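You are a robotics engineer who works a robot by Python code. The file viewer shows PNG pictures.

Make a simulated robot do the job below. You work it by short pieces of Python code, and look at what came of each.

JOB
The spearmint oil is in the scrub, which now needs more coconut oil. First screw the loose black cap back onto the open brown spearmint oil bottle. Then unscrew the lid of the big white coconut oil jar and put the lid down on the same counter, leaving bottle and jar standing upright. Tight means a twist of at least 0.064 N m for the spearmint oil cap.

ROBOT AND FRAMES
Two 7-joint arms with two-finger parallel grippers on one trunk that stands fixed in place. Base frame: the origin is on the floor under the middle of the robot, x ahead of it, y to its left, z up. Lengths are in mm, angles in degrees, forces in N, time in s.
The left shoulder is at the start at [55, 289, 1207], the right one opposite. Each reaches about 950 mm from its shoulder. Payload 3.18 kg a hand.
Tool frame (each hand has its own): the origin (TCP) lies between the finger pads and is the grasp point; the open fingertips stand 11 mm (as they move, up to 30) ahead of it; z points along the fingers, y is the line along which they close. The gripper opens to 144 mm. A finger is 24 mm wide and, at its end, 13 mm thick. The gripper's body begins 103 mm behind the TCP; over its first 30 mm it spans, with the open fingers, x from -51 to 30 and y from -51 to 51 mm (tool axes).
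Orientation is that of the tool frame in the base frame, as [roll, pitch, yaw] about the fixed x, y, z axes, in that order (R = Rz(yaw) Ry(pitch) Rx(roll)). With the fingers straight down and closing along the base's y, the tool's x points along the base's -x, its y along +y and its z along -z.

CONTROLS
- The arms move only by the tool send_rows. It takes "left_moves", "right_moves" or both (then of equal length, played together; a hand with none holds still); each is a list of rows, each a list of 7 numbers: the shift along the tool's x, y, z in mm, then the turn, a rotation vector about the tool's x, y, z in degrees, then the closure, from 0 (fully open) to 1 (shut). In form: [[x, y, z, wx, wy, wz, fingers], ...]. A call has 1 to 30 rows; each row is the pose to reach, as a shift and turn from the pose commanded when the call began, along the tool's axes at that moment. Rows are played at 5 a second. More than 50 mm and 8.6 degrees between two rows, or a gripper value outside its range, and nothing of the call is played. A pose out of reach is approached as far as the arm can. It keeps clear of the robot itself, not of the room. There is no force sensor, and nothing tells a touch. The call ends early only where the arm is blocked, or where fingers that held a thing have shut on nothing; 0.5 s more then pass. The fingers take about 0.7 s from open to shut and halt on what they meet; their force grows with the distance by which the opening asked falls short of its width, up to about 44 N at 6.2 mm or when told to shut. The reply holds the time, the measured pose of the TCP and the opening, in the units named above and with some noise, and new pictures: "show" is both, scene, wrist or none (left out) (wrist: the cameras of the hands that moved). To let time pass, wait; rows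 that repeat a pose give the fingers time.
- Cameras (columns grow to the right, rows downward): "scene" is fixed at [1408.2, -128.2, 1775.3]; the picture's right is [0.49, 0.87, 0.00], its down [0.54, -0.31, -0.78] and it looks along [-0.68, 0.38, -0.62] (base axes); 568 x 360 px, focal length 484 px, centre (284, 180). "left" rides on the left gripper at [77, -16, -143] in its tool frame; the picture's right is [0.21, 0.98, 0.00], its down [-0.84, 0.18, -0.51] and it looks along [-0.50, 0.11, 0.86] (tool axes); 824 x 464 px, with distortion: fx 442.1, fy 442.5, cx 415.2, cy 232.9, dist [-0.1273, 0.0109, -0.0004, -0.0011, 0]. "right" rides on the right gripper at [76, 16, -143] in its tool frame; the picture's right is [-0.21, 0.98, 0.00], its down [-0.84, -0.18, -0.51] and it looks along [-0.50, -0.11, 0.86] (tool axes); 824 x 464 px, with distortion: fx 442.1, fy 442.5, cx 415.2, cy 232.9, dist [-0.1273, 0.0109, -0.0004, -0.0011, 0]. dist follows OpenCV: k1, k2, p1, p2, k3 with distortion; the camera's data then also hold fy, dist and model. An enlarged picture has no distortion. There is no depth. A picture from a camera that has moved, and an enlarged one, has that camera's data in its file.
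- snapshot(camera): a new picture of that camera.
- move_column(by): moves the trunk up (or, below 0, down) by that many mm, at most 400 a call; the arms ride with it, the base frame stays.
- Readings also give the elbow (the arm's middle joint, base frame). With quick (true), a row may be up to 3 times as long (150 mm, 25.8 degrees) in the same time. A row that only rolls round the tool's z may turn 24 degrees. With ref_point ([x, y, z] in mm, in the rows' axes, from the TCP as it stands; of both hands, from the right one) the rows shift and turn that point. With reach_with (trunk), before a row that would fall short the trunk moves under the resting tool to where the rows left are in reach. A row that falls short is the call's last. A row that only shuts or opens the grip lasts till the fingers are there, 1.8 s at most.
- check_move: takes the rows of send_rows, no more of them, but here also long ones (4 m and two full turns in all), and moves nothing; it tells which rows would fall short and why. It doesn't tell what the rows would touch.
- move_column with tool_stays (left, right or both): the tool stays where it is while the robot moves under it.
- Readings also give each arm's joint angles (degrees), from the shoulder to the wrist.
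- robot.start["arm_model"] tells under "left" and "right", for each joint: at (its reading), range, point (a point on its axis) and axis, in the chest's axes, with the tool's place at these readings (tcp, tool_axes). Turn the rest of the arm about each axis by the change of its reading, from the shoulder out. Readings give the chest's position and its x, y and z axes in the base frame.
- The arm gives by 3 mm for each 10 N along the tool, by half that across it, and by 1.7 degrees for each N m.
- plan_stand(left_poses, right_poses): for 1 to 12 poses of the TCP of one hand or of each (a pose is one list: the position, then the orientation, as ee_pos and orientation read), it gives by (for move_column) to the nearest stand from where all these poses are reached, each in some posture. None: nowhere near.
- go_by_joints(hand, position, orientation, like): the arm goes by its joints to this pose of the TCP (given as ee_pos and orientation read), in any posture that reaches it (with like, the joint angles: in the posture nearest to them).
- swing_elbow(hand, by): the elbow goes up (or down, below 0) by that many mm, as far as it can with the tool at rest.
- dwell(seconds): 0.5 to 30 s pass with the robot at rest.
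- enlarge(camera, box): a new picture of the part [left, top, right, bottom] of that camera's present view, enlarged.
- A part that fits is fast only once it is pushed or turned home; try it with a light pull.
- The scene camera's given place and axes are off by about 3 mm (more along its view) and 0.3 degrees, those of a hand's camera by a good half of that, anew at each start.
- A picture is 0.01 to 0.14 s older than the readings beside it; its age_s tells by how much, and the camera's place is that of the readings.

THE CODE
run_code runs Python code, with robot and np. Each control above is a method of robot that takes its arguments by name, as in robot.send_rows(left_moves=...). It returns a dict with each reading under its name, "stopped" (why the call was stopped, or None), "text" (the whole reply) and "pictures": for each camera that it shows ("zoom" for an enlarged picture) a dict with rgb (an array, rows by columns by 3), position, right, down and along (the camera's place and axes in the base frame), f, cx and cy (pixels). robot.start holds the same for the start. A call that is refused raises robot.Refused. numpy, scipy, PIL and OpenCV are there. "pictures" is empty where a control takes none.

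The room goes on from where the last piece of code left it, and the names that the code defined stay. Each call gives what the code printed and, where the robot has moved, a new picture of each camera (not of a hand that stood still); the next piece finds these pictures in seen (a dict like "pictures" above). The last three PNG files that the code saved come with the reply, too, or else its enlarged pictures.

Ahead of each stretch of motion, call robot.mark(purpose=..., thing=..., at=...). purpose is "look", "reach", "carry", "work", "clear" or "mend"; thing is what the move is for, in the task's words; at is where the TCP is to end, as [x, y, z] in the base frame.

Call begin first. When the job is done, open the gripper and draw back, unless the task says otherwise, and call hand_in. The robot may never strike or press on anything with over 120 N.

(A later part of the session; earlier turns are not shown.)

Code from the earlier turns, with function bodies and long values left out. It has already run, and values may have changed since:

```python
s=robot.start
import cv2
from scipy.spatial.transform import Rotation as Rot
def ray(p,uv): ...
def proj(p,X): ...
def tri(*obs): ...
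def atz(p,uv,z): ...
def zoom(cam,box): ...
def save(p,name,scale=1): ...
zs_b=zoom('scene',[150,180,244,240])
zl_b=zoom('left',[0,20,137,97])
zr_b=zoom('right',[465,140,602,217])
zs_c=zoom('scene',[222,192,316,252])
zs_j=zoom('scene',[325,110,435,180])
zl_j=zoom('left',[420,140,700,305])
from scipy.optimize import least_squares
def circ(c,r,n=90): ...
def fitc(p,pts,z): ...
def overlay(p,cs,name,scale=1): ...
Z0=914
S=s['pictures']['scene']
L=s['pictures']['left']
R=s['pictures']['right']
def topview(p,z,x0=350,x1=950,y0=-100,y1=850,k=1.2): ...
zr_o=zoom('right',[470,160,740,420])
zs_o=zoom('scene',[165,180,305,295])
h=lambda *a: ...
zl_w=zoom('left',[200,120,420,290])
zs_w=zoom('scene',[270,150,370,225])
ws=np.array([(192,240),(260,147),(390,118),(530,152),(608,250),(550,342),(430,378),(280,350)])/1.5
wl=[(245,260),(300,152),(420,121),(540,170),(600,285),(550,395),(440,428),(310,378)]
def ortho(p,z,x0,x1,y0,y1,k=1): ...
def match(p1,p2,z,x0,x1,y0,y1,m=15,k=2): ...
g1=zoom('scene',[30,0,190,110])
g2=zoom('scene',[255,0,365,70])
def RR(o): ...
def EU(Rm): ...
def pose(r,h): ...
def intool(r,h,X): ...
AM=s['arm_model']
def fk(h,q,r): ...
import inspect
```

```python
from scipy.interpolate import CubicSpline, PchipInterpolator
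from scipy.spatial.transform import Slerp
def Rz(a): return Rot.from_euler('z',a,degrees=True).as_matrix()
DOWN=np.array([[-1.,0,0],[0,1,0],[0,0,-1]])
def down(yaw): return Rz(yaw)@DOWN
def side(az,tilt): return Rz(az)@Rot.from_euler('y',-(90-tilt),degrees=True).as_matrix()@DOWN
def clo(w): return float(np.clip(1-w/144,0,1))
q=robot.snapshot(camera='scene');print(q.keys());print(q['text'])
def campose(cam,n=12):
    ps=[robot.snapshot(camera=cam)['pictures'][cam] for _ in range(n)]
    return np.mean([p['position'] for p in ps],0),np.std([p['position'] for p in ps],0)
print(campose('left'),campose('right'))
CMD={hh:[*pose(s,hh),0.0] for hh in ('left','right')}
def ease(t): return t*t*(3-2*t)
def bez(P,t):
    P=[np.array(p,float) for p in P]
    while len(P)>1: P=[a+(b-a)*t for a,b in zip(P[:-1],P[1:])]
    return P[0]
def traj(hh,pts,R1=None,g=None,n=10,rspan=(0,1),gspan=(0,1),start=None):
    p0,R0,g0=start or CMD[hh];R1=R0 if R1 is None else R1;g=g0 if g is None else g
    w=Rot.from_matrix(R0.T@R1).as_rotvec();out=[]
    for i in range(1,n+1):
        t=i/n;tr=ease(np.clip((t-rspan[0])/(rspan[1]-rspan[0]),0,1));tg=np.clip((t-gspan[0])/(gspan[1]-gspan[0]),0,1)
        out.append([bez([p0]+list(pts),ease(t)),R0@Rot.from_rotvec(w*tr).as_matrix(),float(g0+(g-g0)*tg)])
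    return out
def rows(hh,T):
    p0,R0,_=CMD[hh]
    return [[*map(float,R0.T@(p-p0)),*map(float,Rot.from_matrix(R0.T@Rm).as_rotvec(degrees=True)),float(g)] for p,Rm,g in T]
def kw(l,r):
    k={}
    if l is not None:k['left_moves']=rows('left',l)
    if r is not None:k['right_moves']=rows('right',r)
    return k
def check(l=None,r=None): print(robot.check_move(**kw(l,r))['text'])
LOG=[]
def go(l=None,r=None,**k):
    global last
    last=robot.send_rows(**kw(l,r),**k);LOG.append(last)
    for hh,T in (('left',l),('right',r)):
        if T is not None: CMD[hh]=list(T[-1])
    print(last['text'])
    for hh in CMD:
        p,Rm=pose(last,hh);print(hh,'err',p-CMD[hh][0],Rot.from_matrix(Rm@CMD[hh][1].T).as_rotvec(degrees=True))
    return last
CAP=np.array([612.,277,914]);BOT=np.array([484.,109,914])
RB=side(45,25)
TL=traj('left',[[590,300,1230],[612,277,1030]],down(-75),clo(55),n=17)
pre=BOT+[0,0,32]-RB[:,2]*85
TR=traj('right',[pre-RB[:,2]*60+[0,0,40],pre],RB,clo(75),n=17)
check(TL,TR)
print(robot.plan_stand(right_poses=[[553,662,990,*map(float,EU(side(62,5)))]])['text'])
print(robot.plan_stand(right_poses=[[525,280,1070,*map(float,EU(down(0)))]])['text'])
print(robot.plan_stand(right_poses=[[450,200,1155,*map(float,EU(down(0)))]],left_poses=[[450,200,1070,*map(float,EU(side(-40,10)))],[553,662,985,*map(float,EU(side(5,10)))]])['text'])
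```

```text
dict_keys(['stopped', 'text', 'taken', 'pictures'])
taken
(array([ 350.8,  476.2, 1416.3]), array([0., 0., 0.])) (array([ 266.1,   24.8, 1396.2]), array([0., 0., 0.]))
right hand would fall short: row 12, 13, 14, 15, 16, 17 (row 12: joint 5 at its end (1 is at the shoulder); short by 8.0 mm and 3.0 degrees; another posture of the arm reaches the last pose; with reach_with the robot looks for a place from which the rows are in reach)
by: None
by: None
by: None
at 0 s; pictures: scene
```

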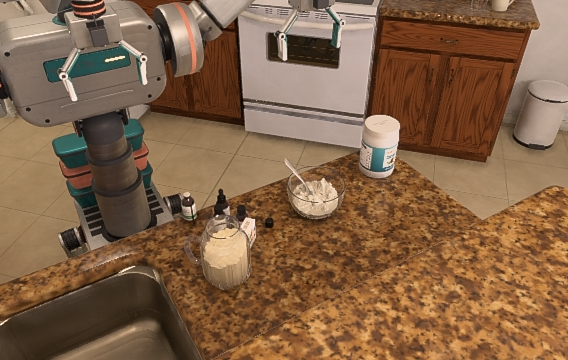

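```python
LIM=np.array(AM['left']['range'])
def ik(hh,p,Rm,q0,r=None,w=0.02,ez=None):
    r=r or s;q0=np.clip(np.array(q0,float),LIM[:,0]+.5,LIM[:,1]-.5)
    def f(q):
        P,M,pts=fk(hh,q,r)
        e=[*(P-p),*(3*Rot.from_matrix(M@Rm.T).as_rotvec(degrees=True)),*(w*(q-q0))]
        if ez is not None:e.append(0.2*(pts[3][2]-ez))
        return e
    o=least_squares(f,q0,bounds=(LIM[:,0],LIM[:,1]),max_nfev=60)
    return o.x,np.linalg.norm(o.fun[:6]),fk(hh,o.x,r)[2][3]
def sim(hh,T,q0,r=None,every=4):
    q=np.array(q0,float);worst=0
    for i,(p,Rm,g) in enumerate(T):
        q,e,el=ik(hh,p,Rm,q,r);worst=max(worst,e)
        if every and(i%every==0 or i==len(T)-1):print(i,q.round(),round(e,1),el.round())
    return q,worst,el
ql,_,_=sim('left',TL,s['left_joint angles'])
qr,_,_=sim('right',TR,s['right_joint angles'])
for az in (30,45,60,75,90):
  for tilt in (20,35):
    Rm=side(az,tilt);pre=BOT+[0,0,32]-Rm[:,2]*85
    T=traj('right',[pre-Rm[:,2]*60+[0,0,40],BOT+[0,0,32]],Rm,clo(75),n=8)
    q,e,el=sim('right',T,s['right_joint angles'],every=0);print(az,tilt,q.round(),round(e,1),el.round(),robot.check_move(**kw(None,T))['text'][:110])
for k,v in (('right_poses',[450,200,1155,*EU(down(0))]),('right_poses',[420,150,1155,*EU(down(0))]),('left_poses',[450,200,1070,*EU(side(-40,10))]),('left_poses',[553,662,985,*EU(side(5,10))])):
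    print(k,v[:3],robot.plan_stand(**{k:[list(map(float,v))]})['text'])
```

```text
0 [  -9.  126.   31.   92. -100.  131.  151.] 0.0 [ 120.  572. 1426.]
4 [-23. 133.  41.  90. -93. 121. 149.] 0.0 [ 182.  542. 1436.]
8 [-40. 142.  49.  85. -88. 108. 138.] 0.0 [ 267.  494. 1420.]
12 [-53. 146.  53.  84. -87.  96. 124.] 0.0 [ 322.  468. 1377.]
16 [-59. 147.  54.  84. -89.  90. 118.] 0.0 [ 340.  465. 1349.]
0 [ 139.   11.  -92.   98.  -79.  110. -129.] 0.0 [ 300. -328. 1473.]
4 [ 133.   15.  -92.  115.  -90.   92. -117.] 0.0 [ 323. -351. 1446.]
8 [ 125.   15. -103.  135. -128.   75.  -95.] 0.0 [ 357. -357. 1399.]
12 [ 122.   10. -121.  138. -164.   68.  -80.] 23.1 [ 374. -324. 1381.]
16 [  59.   34.  -75.  134. -164.   66. -152.] 48.1 [ 328. -468. 1042.]
30 20 [ 128.  -23. -133.  118. -164.   74.  -55.] 42.5 [ 329. -126. 1383.] right hand would fall short: row 6, 7, 8 (row 6: the arm would meet the robot's body; short by 44.0 mm and 10.
30 35 [ 132.  -23. -136.  119. -164.   61.  -46.] 7.1 [ 317. -128. 1402.] right hand would fall short: row 7, 8 (row 7: the arm would meet the robot's body; short by 11.0 mm and 2.0 de
45 20 [  36.   22.  -60.  118. -164.   51. -172.] 51.6 [ 263. -403.  928.] right hand would fall short: row 6, 7, 8 (row 6: joint 5 at its end (1 is at the shoulder); short by 44.0 mm a
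45 35 [ 104.    9. -117.  119. -164.   59. -100.] 20.0 [ 412. -319. 1274.] right hand would fall short: row 7, 8 (row 7: joint 5 at its end (1 is at the shoulder); short by 25.0 mm and 
60 20 [  40.   24.  -65.  118. -164.   48. -172.] 15.9 [ 278. -412.  945.] right hand would fall short: row 6, 7, 8 (row 6: joint 5 at its end (1 is at the shoulder); short by 42.0 mm a
60 35 [  81.   23.  -99.  119. -164.   52. -134.] 0.1 [ 395. -403. 1139.] every row is in reach
75 20 [  75.   30. -101.  112. -164.   16. -131.] 0.0 [ 371. -443. 1109.] every row is in reach
75 35 [  90.   24. -108.  112. -138.   26. -147.] 0.0 [ 399. -410. 1191.] every row is in reach
90 20 [  98.   20. -128.  102. -117.  -21. -148.] 0.0 [ 405. -389. 1229.] every row is in reach
90 35 [ 115.    7. -140.  103. -109.  -20. -140.] 0.6 [ 396. -314. 1333.] right hand would fall short: row 7, 8 (row 7: joint 7 at its end (1 is at the shoulder); short by 38.0 mm and 
right_poses [450, 200, 1155] by: None
right_poses [420, 150, 1155] by: 0.0
left_poses [450, 200, 1070] by: None
left_poses [553, 662, 985] by: 0.0
at 0 s; pictures: scene
```

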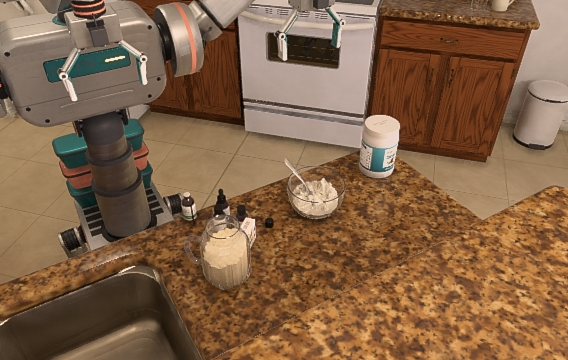

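```python
def rod(a,t):
    K=np.array([[0,-a[2],a[1]],[a[2],0,-a[0]],[-a[1],a[0],0]]);return np.eye(3)+np.sin(t)*K+(1-np.cos(t))*K@K
MM={hh:dict(a=[np.array(a)/np.linalg.norm(a) for a in AM[hh]['axis']],c=np.array(AM[hh]['point']),at=np.array(AM[hh]['at']),t=np.array(AM[hh]['tcp']),R=np.array(AM[hh]['tool_axes']).T) for hh in AM}
def fkj(hh,q,r=None):
    r=r or s;m=MM[hh];Rm=np.array(r['chest axes']).T;t=np.array(r['chest position'],float);pts=[];ax=[]
    for i in range(7):
        pts.append(Rm@m['c'][i]+t);ax.append(Rm@m['a'][i]);Ri=rod(m['a'][i],np.radians(q[i]-m['at'][i]))
        t=t+Rm@(m['c'][i]-Ri@m['c'][i]);Rm=Rm@Ri
    p=Rm@m['t']+t;pts=np.array(pts);ax=np.array(ax)
    return p,Rm@m['R'],pts,np.vstack([np.cross(ax,p-pts).T,200*ax.T])
def ik2(hh,p,Rm,q0,r=None,n=60):
    q=np.array(q0,float)
    for _ in range(n):
        P,M,pts,J=fkj(hh,q,r);e=np.r_[p-P,200*cv2.Rodrigues(Rm@M.T)[0].ravel()]
        if np.linalg.norm(e)<.05:break
        d=np.degrees(J.T@np.linalg.solve(J@J.T+25*np.eye(6),e));q+=d*min(1,25/np.abs(d).max())
    return q,np.linalg.norm(e),pts[3]
rng=np.random.default_rng(0)
def postures(hh,p,Rm,n=70,r=None):
    out=[]
    for _ in range(n):
        q,e,el=ik2(hh,np.array(p,float),Rm,rng.uniform(LIM[:,0],LIM[:,1]),r);q=(q+180)%360-180
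        m=min((q-LIM[:,0]).min(),(LIM[:,1]-q).min())
        if e<.5 and m>0: out.append((q,el,m))
    return sorted(out,key=lambda x:(np.sign(x[0][5]),x[1][2]))
def showp(name,*a,**k):
    o=postures(*a,**k);print(name,len(o));lastk=None
    for q,el,m in o:
        key=(np.sign(q[5]),int(el[2]//90))
        if key!=lastk:print('   ',q.round(),el.round(),round(m))
        lastk=key
UP=Rz(180)
showp('R bottle 75/25','right',BOT+[0,0,32],side(75,25))
showp('L jar camdown','left',[553,662,985],side(5,10))
showp('L jar camup','left',[553,662,985],side(5,10)@UP)
showp('L hold camdown','left',[420,140,1040],side(-85,10))
showp('L hold camup','left',[420,140,1040],side(-85,10)@UP)
showp('R lid','right',[420,140,1130],down(0))
showp('L cap on','left',[484,109,1012],down(-45))
```

```text
R bottle 75/25 18
    [ 19.  -1. -30. 113.  73. -87.  -6.] [ 191. -269.  868.] 22
    [ 32.  16. -47. 113.  72. -65.   2.] [ 256. -367.  911.] 31
    [ 63.  29. -84. 113.  60. -33.  23.] [ 349. -440. 1052.] 31
    [ 75.  29. -97. 113.  46. -23.  39.] [ 373. -439. 1108.] 31
    [  89.   26. -113.  113.   11.  -16.   81.] [ 394. -422. 1179.] 31
    [  16.   -7.  -25.  113. -164.   94.  115.] [ 172. -233.  865.] 0
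    [  36.   19.  -53.  113. -141.   60.  152.] [ 272. -385.  929.] 20
    [  68.   29.  -89.  113. -139.   29. -166.] [ 359. -441. 1074.] 6
    [  71.   29.  -92.  113. -141.   26. -161.] [ 365. -441. 1087.] 11
    [  98.   21. -123.  113.  151.   18.  -69.] [ 403. -398. 1228.] 13
L jar camdown 45
    [  1.  22.  46. 107.  78. -61. -20.] [ 75. 447. 878.] 37
    [-17.  41.  35. 107.  74. -34. -10.] [ -4. 538. 947.] 37
    [-28.  52.  32. 107.  63. -19.   5.] [ -25.  584. 1009.] 37
    [-42.  64.  32. 107.   5.  -8.  68.] [ -26.  621. 1081.] 24
    [  84.  100. -113.  107.  -57.  -27.  157.] [  16.  651. 1199.] 15
    [ 106.   18.  130.  107.   15. -121.  -99.] [ 388.  421. 1272.] 17
    [  16.   11.   56.  107. -149.   81.  109.] [158. 383. 869.] 15
    [ -18.   41.   35.  107. -124.   33.  154.] [ -6. 541. 950.] 18
    [ 57.  -2.  91. 107. 162. 123.  54.] [355. 308. 999.] 2
    [ 131.  112. -145.  107.  145.   10.  -77.] [ -21.  632. 1110.] 2
    [  82.  100. -112.  107.  109.   27.  -37.] [  16.  651. 1200.] 35
    [ 12. 102. -54. 107. 104.  42. -28.] [  63.  649. 1262.] 37
L jar camup 49
    [ 14.  12.  55. 107.  77. -79. 156.] [148. 389. 868.] 16
    [-13.  36.  37. 107.  75. -40. 167.] [  9. 518. 927.] 5
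    [  61.   -2.   94.  107.   65. -125.  136.] [ 368.  309. 1021.] 21
    [-44.  65.  33. 107.  -7.  -9. -99.] [ -25.  625. 1089.] 22
    [ 106.   18.  131.  107.   15. -121.   81.] [ 388.  421. 1272.] 16
    [-49. 138. -35. 107. -23. -91.  39.] [ 269.  546. 1350.] 9
    [   7.   17.   50.  107. -141.   70.  -60.] [109. 418. 869.] 23
    [ -23.   47.   33.  107. -124.   25.  -16.] [-19. 565. 980.] 37
    [ -28.   52.   32.  107. -127.   19.   -5.] [ -26.  584. 1009.] 37
    [  78.    2.  109.  107.  136.  132. -155.] [ 405.  329. 1113.] 17
    [  89.    7.  118.  107.  124.  132. -168.] [ 412.  357. 1179.] 4
    [-13. 109. -37. 107. 103.  53. 155.] [ 103.  638. 1298.] 17
L hold camdown 39
    [  14.    2.   17.  125.  141. -136.    8.] [161. 307. 857.] 19
    [  9.  37.  -4. 125. 131. -82. -26.] [127. 503. 920.] 19
    [ 16.  57. -22. 125. 139. -58. -45.] [ 136.  586. 1012.] 19
    [ 51.  73. -67. 125. 163. -39. -76.] [ 166.  627. 1128.] 1
    [ 114.   67. -139.  125. -151.  -37. -119.] [ 211.  615. 1246.] 8
    [ -62.  115.   35.  125. -146.  -38. -123.] [ 218.  610. 1260.] 4
    [  13.    4.   15.  125. -137.  131.   89.] [157. 320. 857.] 19
    [  9.  37.  -4. 125. -95.  82. 107.] [127. 504. 921.] 19
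    [ 17.  58. -23. 125. -71.  57. 104.] [ 137.  589. 1016.] 19
    [ 36.  70. -49. 125. -48.  43.  92.] [ 156.  621. 1095.] 19
    [ 79.  74. -98. 125. -20.  36.  70.] [ 181.  629. 1173.] 19
    [-46. 141.   5. 125.  44.  63.  -2.] [ 286.  514. 1375.] 6
L hold camup 26
    [  16.   -5.   21.  125.  150. -151. -161.] [174. 268. 861.] 11
    [  9.  36.  -4. 125. 131. -83. 155.] [127. 500. 918.] 17
    [ -62.  115.   35.  125. -145.  -39.   56.] [ 218.  609. 1262.] 4
    [  13.    4.   15.  125. -136.  131.  -91.] [157. 322. 857.] 19
    [ 18.  59. -24. 125. -69.  55. -77.] [ 138.  593. 1024.] 19
    [ 53.  73. -69. 125. -36.  39. -97.] [ 167.  627. 1131.] 19
    [  78.   74.  -97.  125.  -21.   36. -109.] [ 181.  629. 1172.] 19
R lid 20
    [  97.  -14.  -67.   76.  150. -147.  151.] [ 397. -172. 1254.] 9
    [ 108.  -11.  -80.   76.  148. -124.  133.] [ 389. -189. 1315.] 12
    [ 123.  -11.  -97.   76.  156. -104.  116.] [ 356. -191. 1388.] 8
    [  98.  -14.  -68.   76. -146.  145. -146.] [ 397. -174. 1259.] 9
    [  98.  -14.  -69.   76. -145.  144. -145.] [ 397. -174. 1261.] 9
    [ 116.  -10.  -89.   76. -102.  113. -130.] [ 374. -193. 1356.] 13
    [ 143.  -18. -121.   76.  -50.   84. -138.] [ 276. -154. 1463.] 5
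L cap on 9
    [  73.   22.  -59.  107.  151. -162.  105.] [ 390.  396. 1113.] 2
    [  86.   27.  -74.  107.  137. -131.   82.] [ 393.  423. 1181.] 27
    [ 124.   22. -121.  107.  139.  -79.   48.] [ 355.  397. 1383.] 25
    [  78.   24.  -65.  107. -155.  146.  155.] [ 392.  410. 1141.] 9
    [  84.   26.  -72.  107. -143.  135.  164.] [ 393.  420. 1170.] 8
at 0 s; pictures: none, as the robot has not moved
```

```python
for y in (109,150,190,230):
    T=[[np.array([612,277,1030.]),down(-75),.5],[np.array([612,277,946.]),down(-75),.5],[np.array([590,270,1060.]),down(-75),.5],[np.array([484,y,1040.]),down(-60),.5],[np.array([484,y,1010.]),down(-60),.5]]
    print(y,robot.check_move(**kw(T,None))['text'])
q0=np.array(s['left_joint angles'])
for tgt in ([560,340,1200],[612,277,1120]):
    o=[x for x in postures('left',tgt,down(-75),n=120) if x[0][5]>0 and x[0][1]<90]
    for q,el,m in o[::max(1,len(o)//3)]:
        print(tgt,q.round(),el.round(),round(m))
        for t in (.2,.4,.6,.8):
            p,M,pts,_=fkj('left',q0+(q-q0)*t);print('     ',p.round(),M[:,2],pts[3].round())
```

```text
109 left hand would fall short: row 4, 5 (row 4: joint 1, 2 at its end (1 is at the shoulder); short by 73.0 mm and 6.0 degrees; another posture of the arm reaches the last pose; with reach_with the robot looks for a place from which the rows are in reach)
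150 left hand would fall short: row 5 (row 5: joint 1, 2 at its end (1 is at the shoulder); short by 11.0 mm and 0.0 degrees; another posture of the arm reaches the last pose; with reach_with the robot looks for a place from which the rows are in reach)
190 every row is in reach
230 every row is in reach
[560, 340, 1200] [ 107.   44.  -75.   83. -151.  161.   77.] [ 323.  520. 1293.] 3
      [ 379.  594. 1227.] [ 0.07 -0.18 -0.98] [  54.  630. 1335.]
      [ 390.  602. 1146.] [ 0.07 -0.36 -0.93] [  71.  651. 1235.]
      [ 453.  533. 1104.] [-0.01 -0.44 -0.9 ] [ 154.  638. 1179.]
      [ 520.  431. 1127.] [-0.08 -0.32 -0.94] [ 256.  592. 1201.]
[560, 340, 1200] [ 116.   45.  -88.   83. -131.  144.   90.] [ 307.  524. 1323.] 20
      [ 382.  591. 1225.] [ 0.09 -0.21 -0.97] [  50.  630. 1335.]
      [ 398.  591. 1143.] [ 0.09 -0.42 -0.9 ] [  69.  652. 1235.]
      [ 464.  513. 1103.] [-0.   -0.5  -0.87] [ 155.  638. 1186.]
      [ 526.  412. 1128.] [-0.08 -0.36 -0.93] [ 254.  593. 1219.]
[560, 340, 1200] [ 132.   43. -114.   83. -105.  123.   99.] [ 279.  514. 1384.] 33
      [ 384.  588. 1214.] [ 0.1  -0.27 -0.96] [  45.  631. 1329.]
      [ 413.  568. 1127.] [ 0.1  -0.51 -0.85] [  72.  652. 1228.]
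      [ 483.  467. 1097.] [-0.02 -0.59 -0.81] [ 168.  634. 1193.]
      [ 534.  367. 1127.] [-0.11 -0.4  -0.91] [ 260.  585. 1256.]
[560, 340, 1200] [ 142.   38. -131.   83.  -88.  111.  100.] [ 261.  494. 1426.] 16
      [ 385.  585. 1203.] [ 0.11 -0.32 -0.94] [  43.  634. 1322.]
      [ 425.  544. 1113.] [ 0.09 -0.59 -0.8 ] [  81.  652. 1218.]
      [ 496.  423. 1090.] [-0.07 -0.65 -0.76] [ 188.  628. 1197.]
      [ 537.  327. 1121.] [-0.15 -0.43 -0.89] [ 272.  571. 1284.]
[612, 277, 1120] [  93.   34.  -66.   79. -159.  154.   84.] [ 372.  467. 1230.] 5
      [ 390.  602. 1211.] [ 0.07 -0.18 -0.98] [  62.  634. 1324.]
      [ 409.  610. 1110.] [ 0.06 -0.36 -0.93] [  87.  652. 1213.]
      [ 482.  529. 1046.] [-0.03 -0.43 -0.9 ] [ 177.  626. 1144.]
      [ 561.  402. 1054.] [-0.1  -0.31 -0.94] [ 290.  562. 1151.]
[612, 277, 1120] [  98.   35.  -74.   79. -144.  143.   93.] [ 365.  474. 1253.] 20
      [ 392.  599. 1210.] [ 0.08 -0.2  -0.98] [  60.  633. 1325.]
      [ 415.  602. 1109.] [ 0.08 -0.39 -0.92] [  85.  652. 1215.]
      [ 488.  515. 1048.] [-0.02 -0.47 -0.88] [ 177.  627. 1152.]
      [ 564.  389. 1057.] [-0.1  -0.34 -0.94] [ 289.  565. 1166.]
[612, 277, 1120] [ 123.   34. -116.   79.  -97.  108.  109.] [ 332.  465. 1364.] 31
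      [ 395.  592. 1194.] [ 0.11 -0.3  -0.95] [  52.  635. 1319.]
      [ 437.  558. 1087.] [ 0.1  -0.55 -0.83] [  90.  651. 1209.]
      [ 516.  432. 1042.] [-0.05 -0.63 -0.78] [ 198.  622. 1171.]
      [ 571.  310. 1058.] [-0.14 -0.43 -0.89] [ 302.  555. 1233.]
at 0 s; pictures: scene
```

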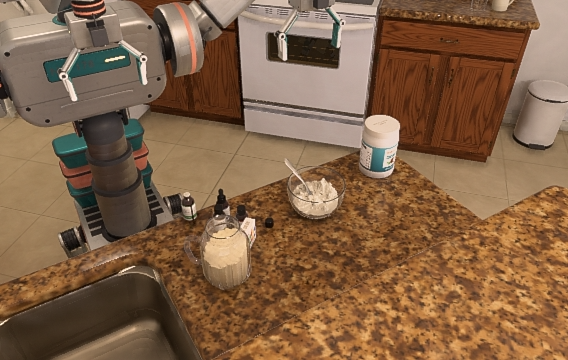

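```python
robot.mark(purpose='reach',thing='loose black cap',at=[612,277,946])
tp=np.array([590.,300,1150])
try:
    last=robot.go_by_joints(hand='left',position=tp.tolist(),orientation=EU(down(-75)).tolist(),like=[128,38,-115,81,-100,115,105])
    print(last['text']);CMD['left']=[tp,down(-75),0.0];LOG.append(last)
except robot.Refused as e: print('refused',e)
```

```text
t: 6.0
left_ee_pos: [591.0, 299.4, 1149.6]
left_orientation: [-179.8, 0.1, 105.0]
left_opening: 144.0
left_joint angles: [125.7, 38.0, -113.4, 82.0, -101.0, 113.9, 106.6]
left_elbow: [312.0, 491.8, 1369.3]
right_ee_pos: [342.2, 6.9, 1253.4]
right_orientation: [180.0, 0.0, 180.0]
right_opening: 143.6
right_joint angles: [138.8, 10.8, -91.8, 97.5, -78.9, 111.2, -129.7]
right_elbow: [302.2, -325.2, 1476.0]
trunk travel left (down, up): [-287.0, 83.0]
chest position: [34.4, -0.8, 1206.6]
chest axes: [[0.9998, 0.0, -0.0217], [0.0, 1.0, -0.0001], [0.0217, 0.0001, 0.9998]]
at 6 s; pictures: scene, left
```

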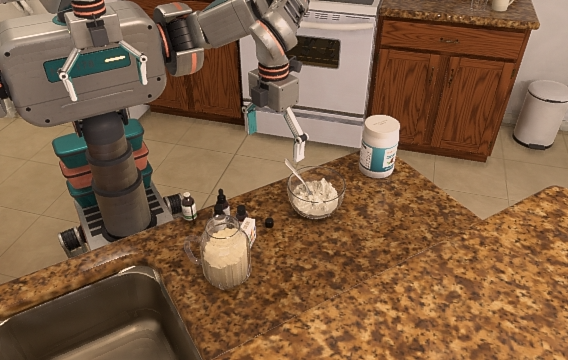

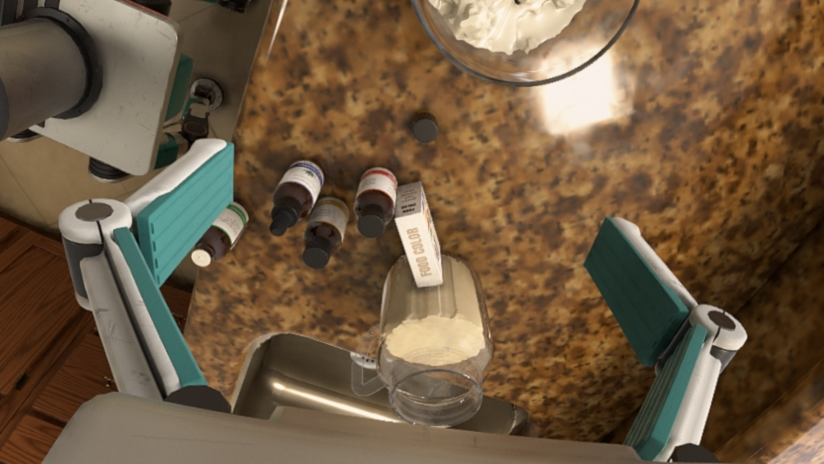

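```python
r1=last
z1c=zoom('left',[356,88,493,165]);z1b=zoom('left',[150,205,287,282]);z1s=zoom('scene',[215,70,365,165])
save(z1c,'a.png');save(z1b,'b.png');save(z1s,'c.png',2)
p,Rm=pose(last,'left');print(Rm.T@(z1c['position']-p))
for az,tilt in ((70,25),(72,25),(75,25),(68,28),(72,20)):
    Rm=side(az,tilt);G=BOT+[0,0,32];pre=G-Rm[:,2]*85
    T=traj('right',[pre-Rm[:,2]*30+[0,0,60],pre],Rm,clo(75),n=17)
    T+=traj('right',[G],n=4,start=T[-1])
    print(az,tilt,robot.check_move(**kw(None,T))['text'][:150])
```

```text
[  77.03  -17.27 -142.28]
70 25 every row is in reach
72 25 every row is in reach
75 25 every row is in reach
68 28 every row is in reach
72 20 every row is in reach
at 6 s; pictures: scene, a.png, b.png, c.png
```

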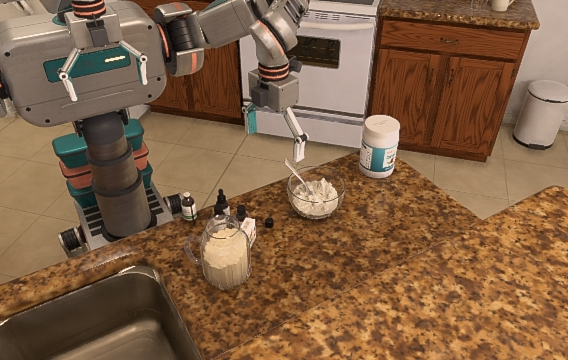

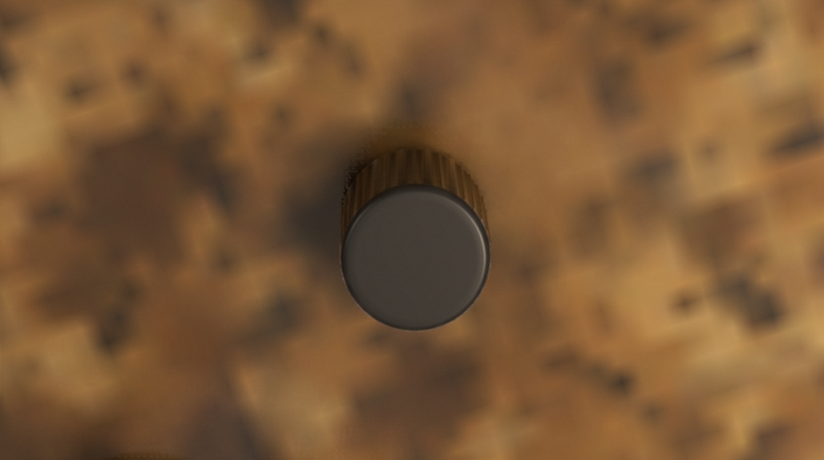

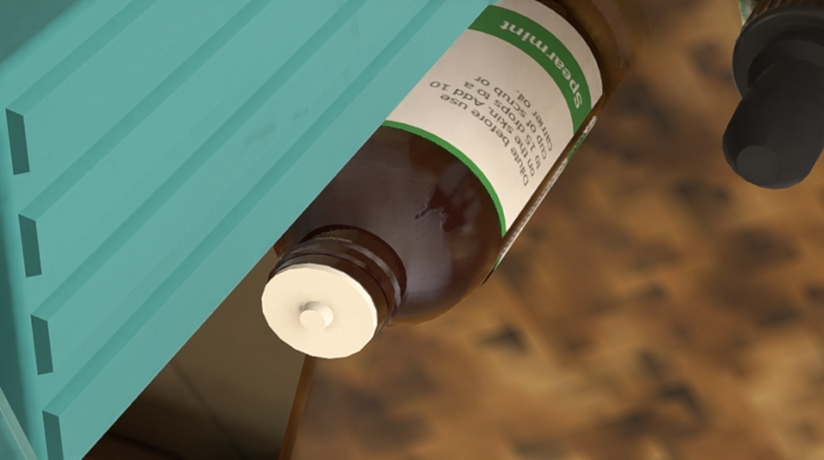

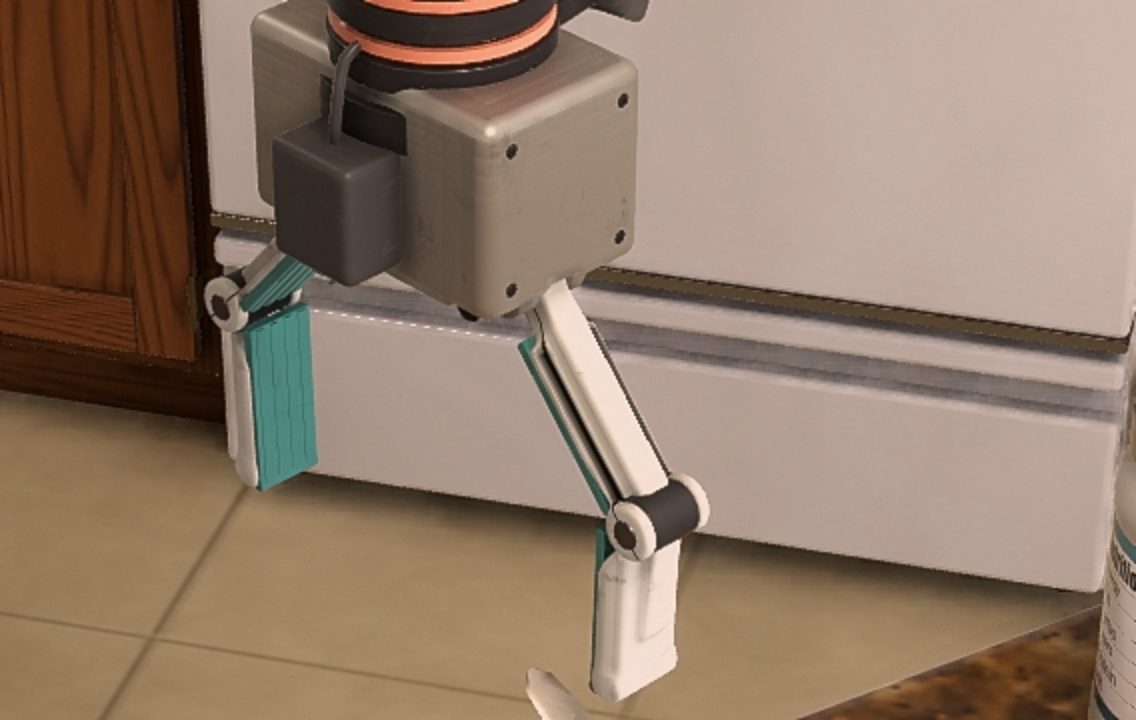

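```python
OBS=[]  # cam, picture, readings, uv, point name
def ob(cam,p,r,uv,name,k=1): OBS.append((cam,p,r,np.array(uv,float)/k,name))
ob('left',L,s,(188,423),('kn','left',1,-1),2);ob('left',L,s,(1440,639),('kn','left',1,1),2)
ob('right',R,s,(226,643),('kn','right',1,-1),2);ob('right',R,s,(1475,429),('kn','right',1,1),2)
ob('scene',g2,s,(213,286),('kn','left',-1,-1),1.5);ob('scene',g2,s,(680,181),('kn','left',-1,1),1.5)
ob('scene',g1,s,(198,376),('kn','right',-1,-1),1.5);ob('scene',g1,s,(591,291),('kn','right',-1,1),1.5)
ob('scene',z1s,r1,(219,306),('kn','left',-1,-1),2);ob('scene',z1s,r1,(624,537),('kn','left',-1,1),2)
for uv,a,b in (((467,287),1,-1),((467,395),-1,-1),((1213,435),1,1),((1168,527),-1,1)): ob('left',L,s,uv,('tip','left',a,b),2)
for uv,a,b in (((457,437),1,-1),((503,530),-1,-1),((1201,291),1,1),((1201,400),-1,1)): ob('right',R,s,uv,('tip','right',a,b),2)
ob('scene',zs_b,s,(333.5,131),'bt',1.5);ob('left',zl_b,s,(271,271.5),'bt');ob('right',zr_b,s,(436.5,340),'bt');ob('left',z1c and z1b,r1,(319.5,311.5),'bt')
ob('scene',zs_c,s,(429,254.3),'cap',1.5);ob('left',z1c,r1,(416,257.5),'cap')
ob('scene',zs_j,s,(377,113),'t1',1.5);ob('left',zl_j,s,(333,301),'t1');ob('scene',zs_j,s,(471,97),'t2',1.5);ob('left',zl_j,s,(418,335),'t2')
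L1=seen['left'] if 'left' in seen else robot.snapshot(camera='left')['pictures']['left']
ob('scene',zs_o,s,(464,168),'ye',2);ob('right',zr_o,s,(358,170),'ye');ob('left',L1,r1,(315,258),'ye')
ob('scene',zs_o,s,(606,171),'re',2);ob('right',zr_o,s,(430,190),'re');ob('left',L1,r1,(371,225.5),'re')
def corr(cam,p,r,x=None):
    x=CAL[cam] if x is None else x
    B=np.eye(3) if cam=='scene' else pose(r,cam)[1]
    D=Rot.from_rotvec(B@x[3:],degrees=True).as_matrix();q=dict(p);q['position']=p['position']+B@x[:3]
    for k in('right','down','along'):q[k]=D@p[k]
    return q
def ba(verbose=True):
    global CAL,PT
    names=sorted({o[4] for o in OBS if isinstance(o[4],str)})
    x0=np.r_[np.zeros(18),15,87,-49,11,72.5,11,np.concatenate([tri(*[(o[1],o[3]) for o in OBS if o[4]==n])[0] for n in names])]
    rs=[ray(o[1],o[3]) for o in OBS];NOM={'left':np.array([76.8,-16,-142.6]),'right':np.array([76.3,16.3,-142.7])}
    def f(x,rep=False):
        C={'scene':x[:6],'left':x[6:12],'right':x[12:18]};e=[]
        for (cam,p,r,uv,n),(o,d) in zip(OBS,rs):
            B=np.eye(3) if cam=='scene' else pose(r,cam)[1]
            sg=.4 if cam=='scene' else .9
            if isinstance(n,str):X=x[24+3*names.index(n):][:3]
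            else:
                P,M=pose(r,n[1]);v=x[18:21] if n[0]=='kn' else x[21:24];X=P+M@(v*[n[2],n[3],1]);sg=.7
                if cam==n[1]:o=P+M@NOM[cam];sg=.4
            o=o+B@C[cam][:3];d=Rot.from_rotvec(B@C[cam][3:],degrees=True).apply(d)
            v=np.cross(X-o,d);e+=list(v/sg)
            if rep and np.linalg.norm(v)>1:print('  resid',cam,n,np.linalg.norm(v).round(1))
        e+=list(x[:6]/[3,3,3,.3,.3,.3])+list(x[6:18]/np.tile([1.8,1.8,1.8,.18,.18,.18],2))+[(x[22]-72.3)/.7,(x[23]-11)/.7]
        return e
    o=least_squares(f,x0);x=o.x;f(x,verbose)
    CAL={'scene':x[:6],'left':x[6:12],'right':x[12:18]};PT={n:x[24+3*i:][:3] for i,n in enumerate(names)}
    if verbose:print(CAL,x[18:24],PT,o.cost)
ba()
print('cap dia',149*((PT['cap']-z1c['position'])@z1c['along'])/z1c['f'])
Sc,Lc,L1c=corr('scene',S,s),corr('left',L,s),corr('left',L1,r1)
for z in (911,914,917): print(z,match(Sc,Lc,z,485,540,260,340),match(Sc,Lc,z,650,780,520,640),match(Sc,L1c,z,500,580,260,320),match(Sc,L1c,z,700,800,210,290))
```

```text
resid scene ('kn', 'left', -1, -1) 1.2
{'scene': array([-1.75, -1.19, -2.58, -0.01,  0.15,  0.21]), 'left': array([-0.91, -2.57,  0.89,  0.12,  0.15, -0.02]), 'right': array([ 0.76,  1.7 ,  1.05,  0.16, -0.01,  0.08])} [ 13.46  86.57 -51.24  11.41  73.03  10.56] {'bt': array([482.77, 107.26, 992.12]), 'cap': array([609.79, 271.91, 932.57]), 're': array([596.97, 203.48, 996.32]), 't1': array([ 542.86,  632.24, 1068.54]), 't2': array([ 550.56,  667.94, 1068.41]), 'ye': array([569.29, 156.02, 996.9 ])} 13.487428616079628
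cap dia 21.287977454576033
911 (np.float64(-4.5), np.float64(2.5), 0.95) (np.float64(-4.0), np.float64(1.0), 0.95) (np.float64(-2.5), np.float64(2.5), 0.93) (np.float64(-3.0), np.float64(2.0), 0.97)
914 (np.float64(-0.0), np.float64(-0.5), 0.95) (np.float64(0.5), np.float64(-1.0), 0.95) (np.float64(0.5), np.float64(0.5), 0.93) (np.float64(1.0), np.float64(-0.5), 0.97)
917 (np.float64(4.0), np.float64(-3.0), 0.95) (np.float64(5.0), np.float64(-2.5), 0.95) (np.float64(3.5), np.float64(-2.0), 0.93) (np.float64(4.5), np.float64(-2.5), 0.97)
at 6 s; pictures: none, as the robot has not moved
```

```python
CAP=np.array([609.8,272,914]);BOT=np.array([482.8,107.3,914]);RB=side(70,25)
G=BOT+[0,0,33];pre=G-RB[:,2]*70
TL=traj('left',[[610,272,1080],[609.8,272,985]],down(-75),clo(48),n=17,gspan=(0,.4))
TR=traj('right',[pre-RB[:,2]*40+[0,0,60],pre],RB,clo(64),n=17,gspan=(0,.7))
t=robot.check_move(**kw(TL,TR))['text'];print(t)
if 'every row' in t:
    robot.mark(purpose='reach',thing='loose black cap and spearmint oil bottle',at=[610,272,947])
    go(TL,TR)
```

```text
every row is in reach
t: 9.8
left_ee_pos: [610.6, 271.4, 985.7]
left_orientation: [-179.8, 0.0, 105.0]
left_opening: 47.5
left_joint angles: [107.8, 37.1, -111.2, 85.5, -104.8, 96.3, 120.5]
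left_elbow: [352.4, 485.5, 1285.6]
right_ee_pos: [462.1, 48.0, 976.9]
right_orientation: [-179.8, 64.8, -109.9]
right_opening: 63.8
right_joint angles: [81.5, 39.0, -102.0, 126.4, -162.6, 28.1, -132.8]
right_elbow: [352.4, -494.6, 1151.6]
left joints allow a turn about the tool's z of: [290.0, -50.0]
right joints allow a turn about the tool's z of: [360.0, -40.0]
trunk travel left (down, up): [-287.0, 83.0]
chest position: [34.3, -0.9, 1207.1]
chest axes: [[0.9998, 0.0, -0.0213], [0.0, 1.0, 0.0], [0.0213, 0.0, 0.9998]]
left err [ 0.8 -0.6  0.7] [-0.05  0.19  0.  ]
right err [1.   0.32 0.32] [-0.22 -0.01 -0.08]
at 10 s; pictures: scene, right, left
```

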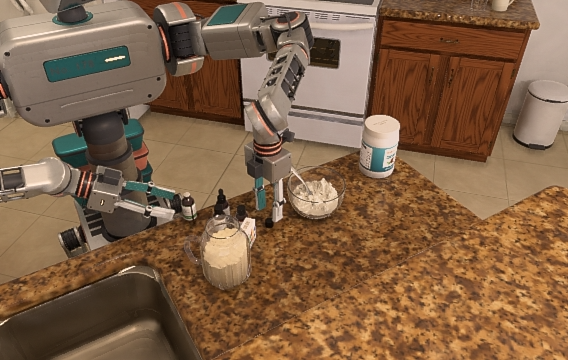

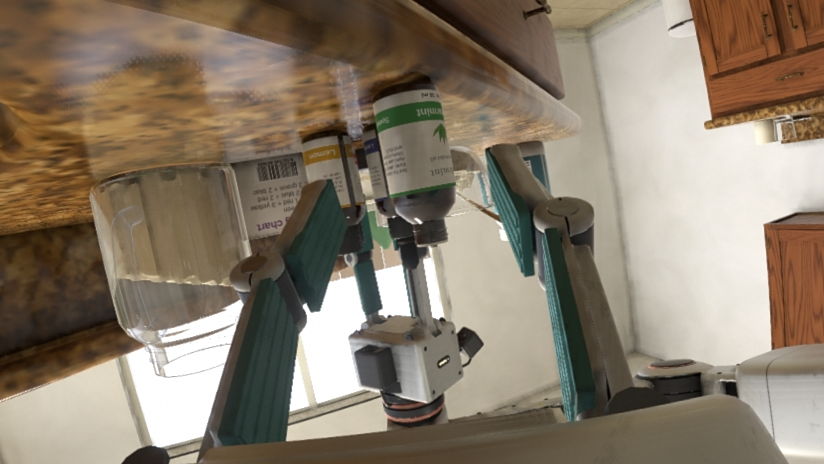

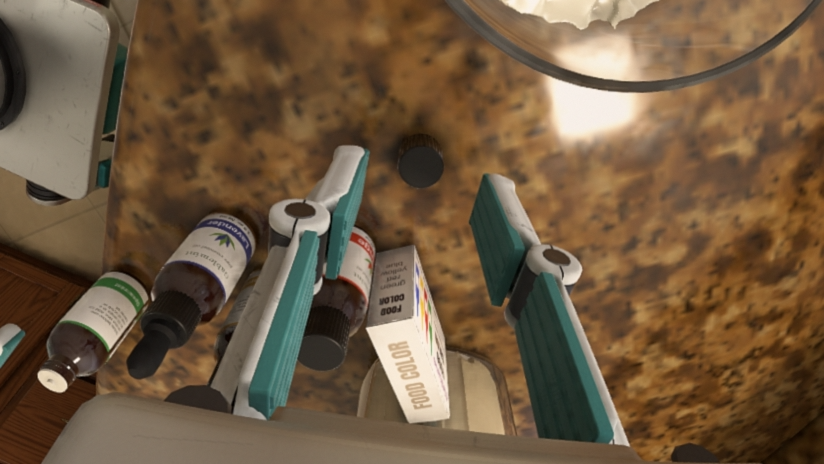

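```python
r2=last;L2=seen['left'];R2=seen['right']
z2c=zoom('left',[325,120,539,240]);z2b=zoom('right',[260,65,600,256]);z2s=zoom('scene',[222,177,316,237])
save(z2c,'a.png',1.5);save(z2b,'b.png',1.5);save(z2s,'c.png',1.5)
```

```text
at 10 s; pictures: a.png, b.png, c.png
```

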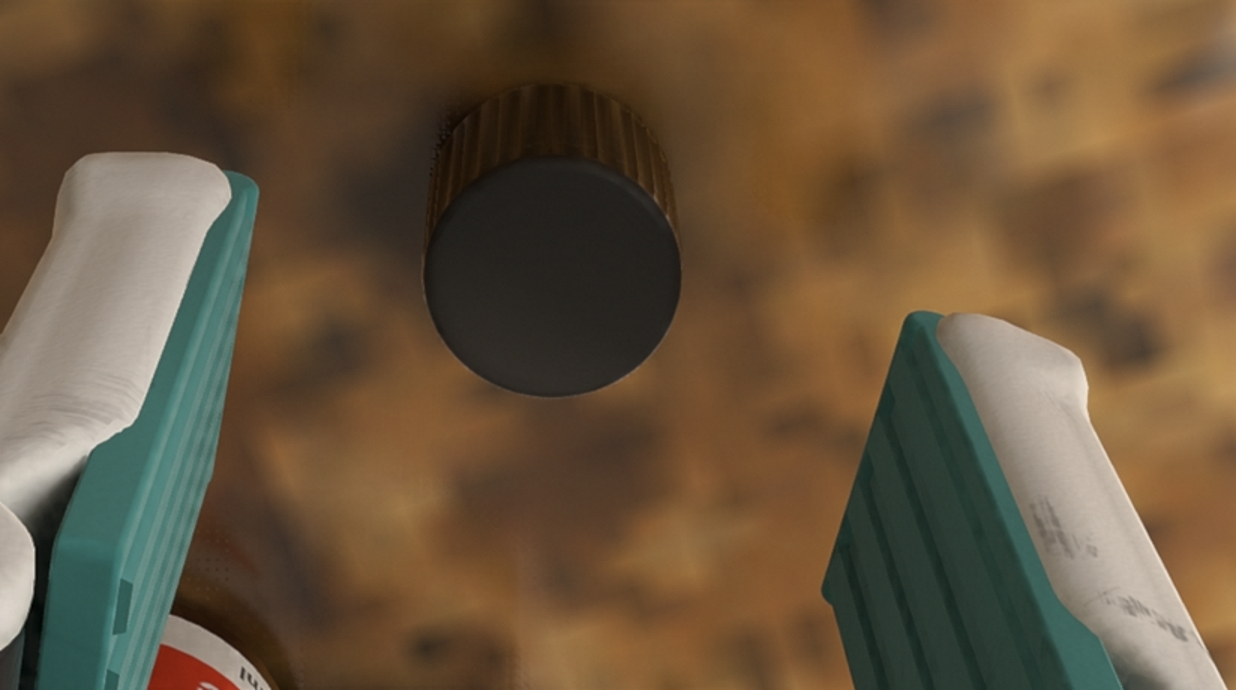

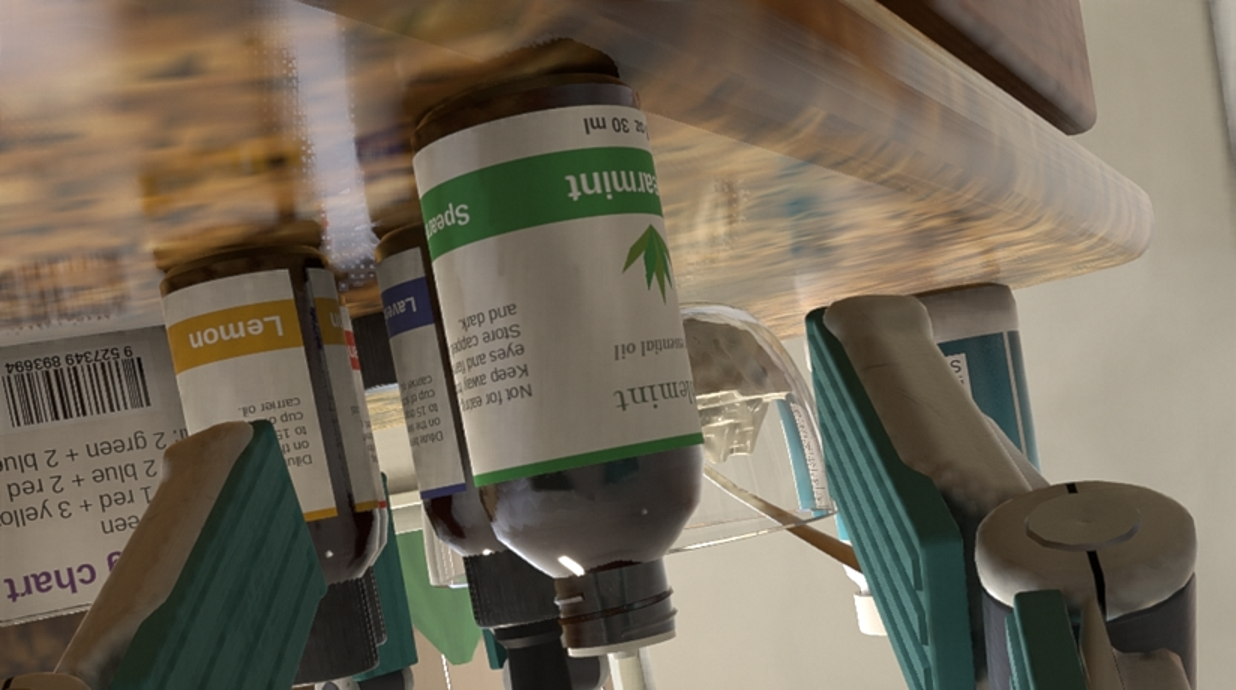

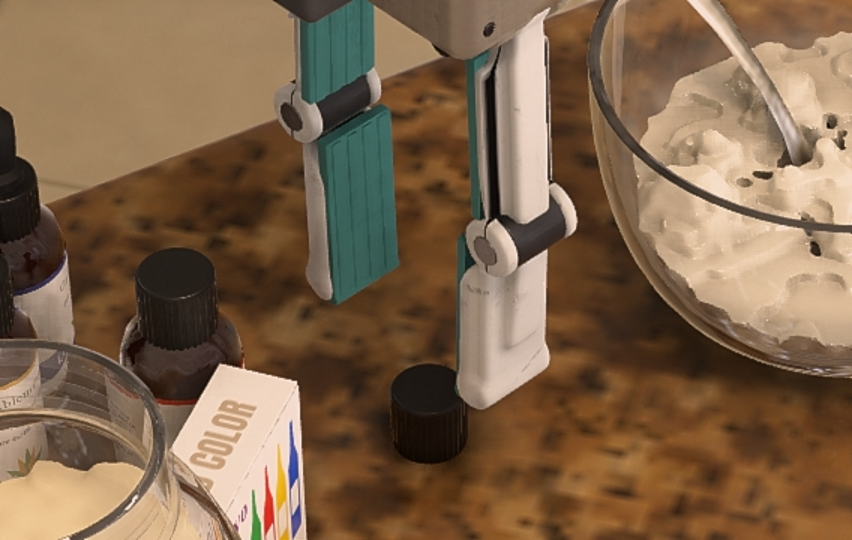

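```python
ob('left',z2c,r2,(553,276),'cap',1.5);ob('right',z2b,r2,(622,644),'bt',1.5);ob('left',L2,r2,(53,380),'bt')
ba()
NOM={'left':np.array([76.8,-16,-142.6]),'right':np.array([76.3,16.3,-142.7])}
def toolcam(cam,p,r):
    P,M=pose(r,cam);q=dict(p);x=CAL[cam];D=Rot.from_rotvec(x[3:],degrees=True).as_matrix()
    q['position']=NOM[cam]+x[:3]
    for k in('right','down','along'):q[k]=D@M.T@p[k]
    return q
def atk(p,uv,k,v):
    o,d=ray(p,uv);return o+d*(v-o[k])/d[k]
tc=toolcam('left',z2c,r2)
for uv,x in (((258,186),11.4),((213,478),-11.4),((906,318),11.4),((822,592),-11.4)):print('L tip',atk(tc,np.array(uv)/1.5,0,x))
print('cap in tool',atk(tc,np.array((553,276))/1.5,2,985.4-932.3),'dia',258/1.5*((np.array([0,0,53.5])-tc['position'])@tc['along'])/tc['f'])
sc=corr('scene',z2s,r2)
for uv in ((337,303),(399,265)):
    o,d=ray(sc,np.array(uv)/1.5);P,M=pose(r2,'left');o=M.T@(o-P);d=M.T@d;print('scene L tip',o+d*(-24-o[1])/d[1])
tc=toolcam('right',z2b,r2)
for uv,x in (((271,423),11.4),((326,590),-11.4),((806,315),11.4)):print('R tip',atk(tc,np.array(uv)/1.5,0,x))
print('bt in R tool',intool(r2,'right',PT['bt']), atk(tc,np.array((622,644))/1.5,2,intool(r2,'right',PT['bt'])[2]))
rc=corr('right',z2b,r2)
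def onaxis(p,uv,c):
    o,d=ray(p,uv);n=np.array([*(np.array(c[:2])-o[:2]),0]);n/=np.linalg.norm(n);X=o+d*((np.array([*c[:2],0])-o)@n)/(d@n);return round((X-[*c[:2],0])@np.cross([0,0,1],n),1),round(X[2],1)
for uv in ((414,158),(644,112),(475,485),(703,440),(555,580),(664,560),(570,654),(675,635),(632,688)):print(uv,onaxis(rc,np.array(uv)/1.5,PT['bt']))
```

```text
resid scene ('kn', 'left', -1, -1) 1.3
{'scene': array([-1.79, -1.08, -3.15, -0.02,  0.18,  0.2 ]), 'left': array([-0.94, -2.48,  0.89,  0.14,  0.17,  0.02]), 'right': array([0.72, 1.64, 1.  , 0.15, 0.01, 0.07])} [ 13.5   86.51 -51.32  11.41  73.04  10.58] {'bt': array([482.34, 107.32, 992.26]), 'cap': array([609.54, 271.81, 932.75]), 're': array([596.75, 203.48, 996.43]), 't1': array([ 542.76,  632.05, 1068.67]), 't2': array([ 550.47,  667.74, 1068.54]), 'ye': array([569.06, 156.04, 997.01])} 14.859293047319916
L tip [ 11.4  -24.1   29.09]
L tip [-11.4  -23.74  27.25]
L tip [11.4  24.08 28.94]
L tip [-11.4   23.88  27.52]
cap in tool [-0.26  0.33 53.1 ] dia 21.474530205435908
scene L tip [-11.85 -24.    27.58]
scene L tip [ 11.53 -24.    27.99]
R tip [ 11.4  -32.87  29.07]
R tip [-11.4  -32.48  27.23]
R tip [11.4  32.15 29.19]
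bt in R tool [-40.58   1.34  50.16] [-41.31   0.75  50.16]
(414, 158) (np.float64(-15.6), np.float64(917.8))
(644, 112) (np.float64(17.9), np.float64(917.7))
(475, 485) (np.float64(-15.9), np.float64(965.1))
(703, 440) (np.float64(17.8), np.float64(965.0))
(555, 580) (np.float64(-7.1), np.float64(980.9))
(664, 560) (np.float64(9.1), np.float64(981.0))
(570, 654) (np.float64(-7.0), np.float64(992.0))
(675, 635) (np.float64(8.7), np.float64(992.1))
(632, 688) (np.float64(1.1), np.float64(998.7))
at 10 s; pictures: none, as the robot has not moved
```

```python
def hold(hh,n,start=None,g=None):
    p,Rm,g0=start or CMD[hh];return [[p,Rm,g0 if g is None else g] for _ in range(n)]
def grip(st,ws): return [[st[0],st[1],clo(w)] for w in ws]
TL=traj('left',[[609.8,272,946.3]],g=clo(40),n=6)
TR=traj('right',[G+RB[:,1]*0.6],g=clo(54),n=6)
TL+=grip(TL[-1],[30,24,18,18,18]);TR+=grip(TR[-1],[43,36,31,26,26])
go(TL,TR);r3=last
z3c=zoom('left',[325,140,539,260]);z3s=zoom('scene',[150,165,310,250]);save(z3c,'a.png',1.5);save(z3s,'b.png',2)
```

```text
t: 12.8
left_ee_pos: [610.7, 272.1, 946.4]
left_orientation: [-179.7, 0.0, 105.1]
left_opening: 21.1
left_joint angles: [103.9, 37.0, -111.3, 85.4, -106.0, 92.7, 122.6]
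left_elbow: [358.9, 487.4, 1265.7]
right_ee_pos: [483.1, 108.8, 947.9]
right_orientation: [-179.8, 64.8, -109.8]
right_opening: 32.3
right_joint angles: [74.0, 28.8, -97.1, 116.0, -161.3, 30.2, -139.2]
right_elbow: [371.9, -440.2, 1106.3]
left joints allow a turn about the tool's z of: [290.0, -50.0]
right joints allow a turn about the tool's z of: [360.0, -40.0]
trunk travel left (down, up): [-287.0, 83.0]
chest position: [34.3, -0.9, 1207.1]
chest axes: [[0.9998, 0.0, -0.0212], [0.0, 1.0, 0.0], [0.0212, 0.0, 0.9998]]
left err [0.9 0.1 0.1] [-0.08  0.29  0.1 ]
right err [0.86 1.29 0.9 ] [-0.22 -0.01  0.02]
at 13 s; pictures: scene, right, left, a.png, b.png
```

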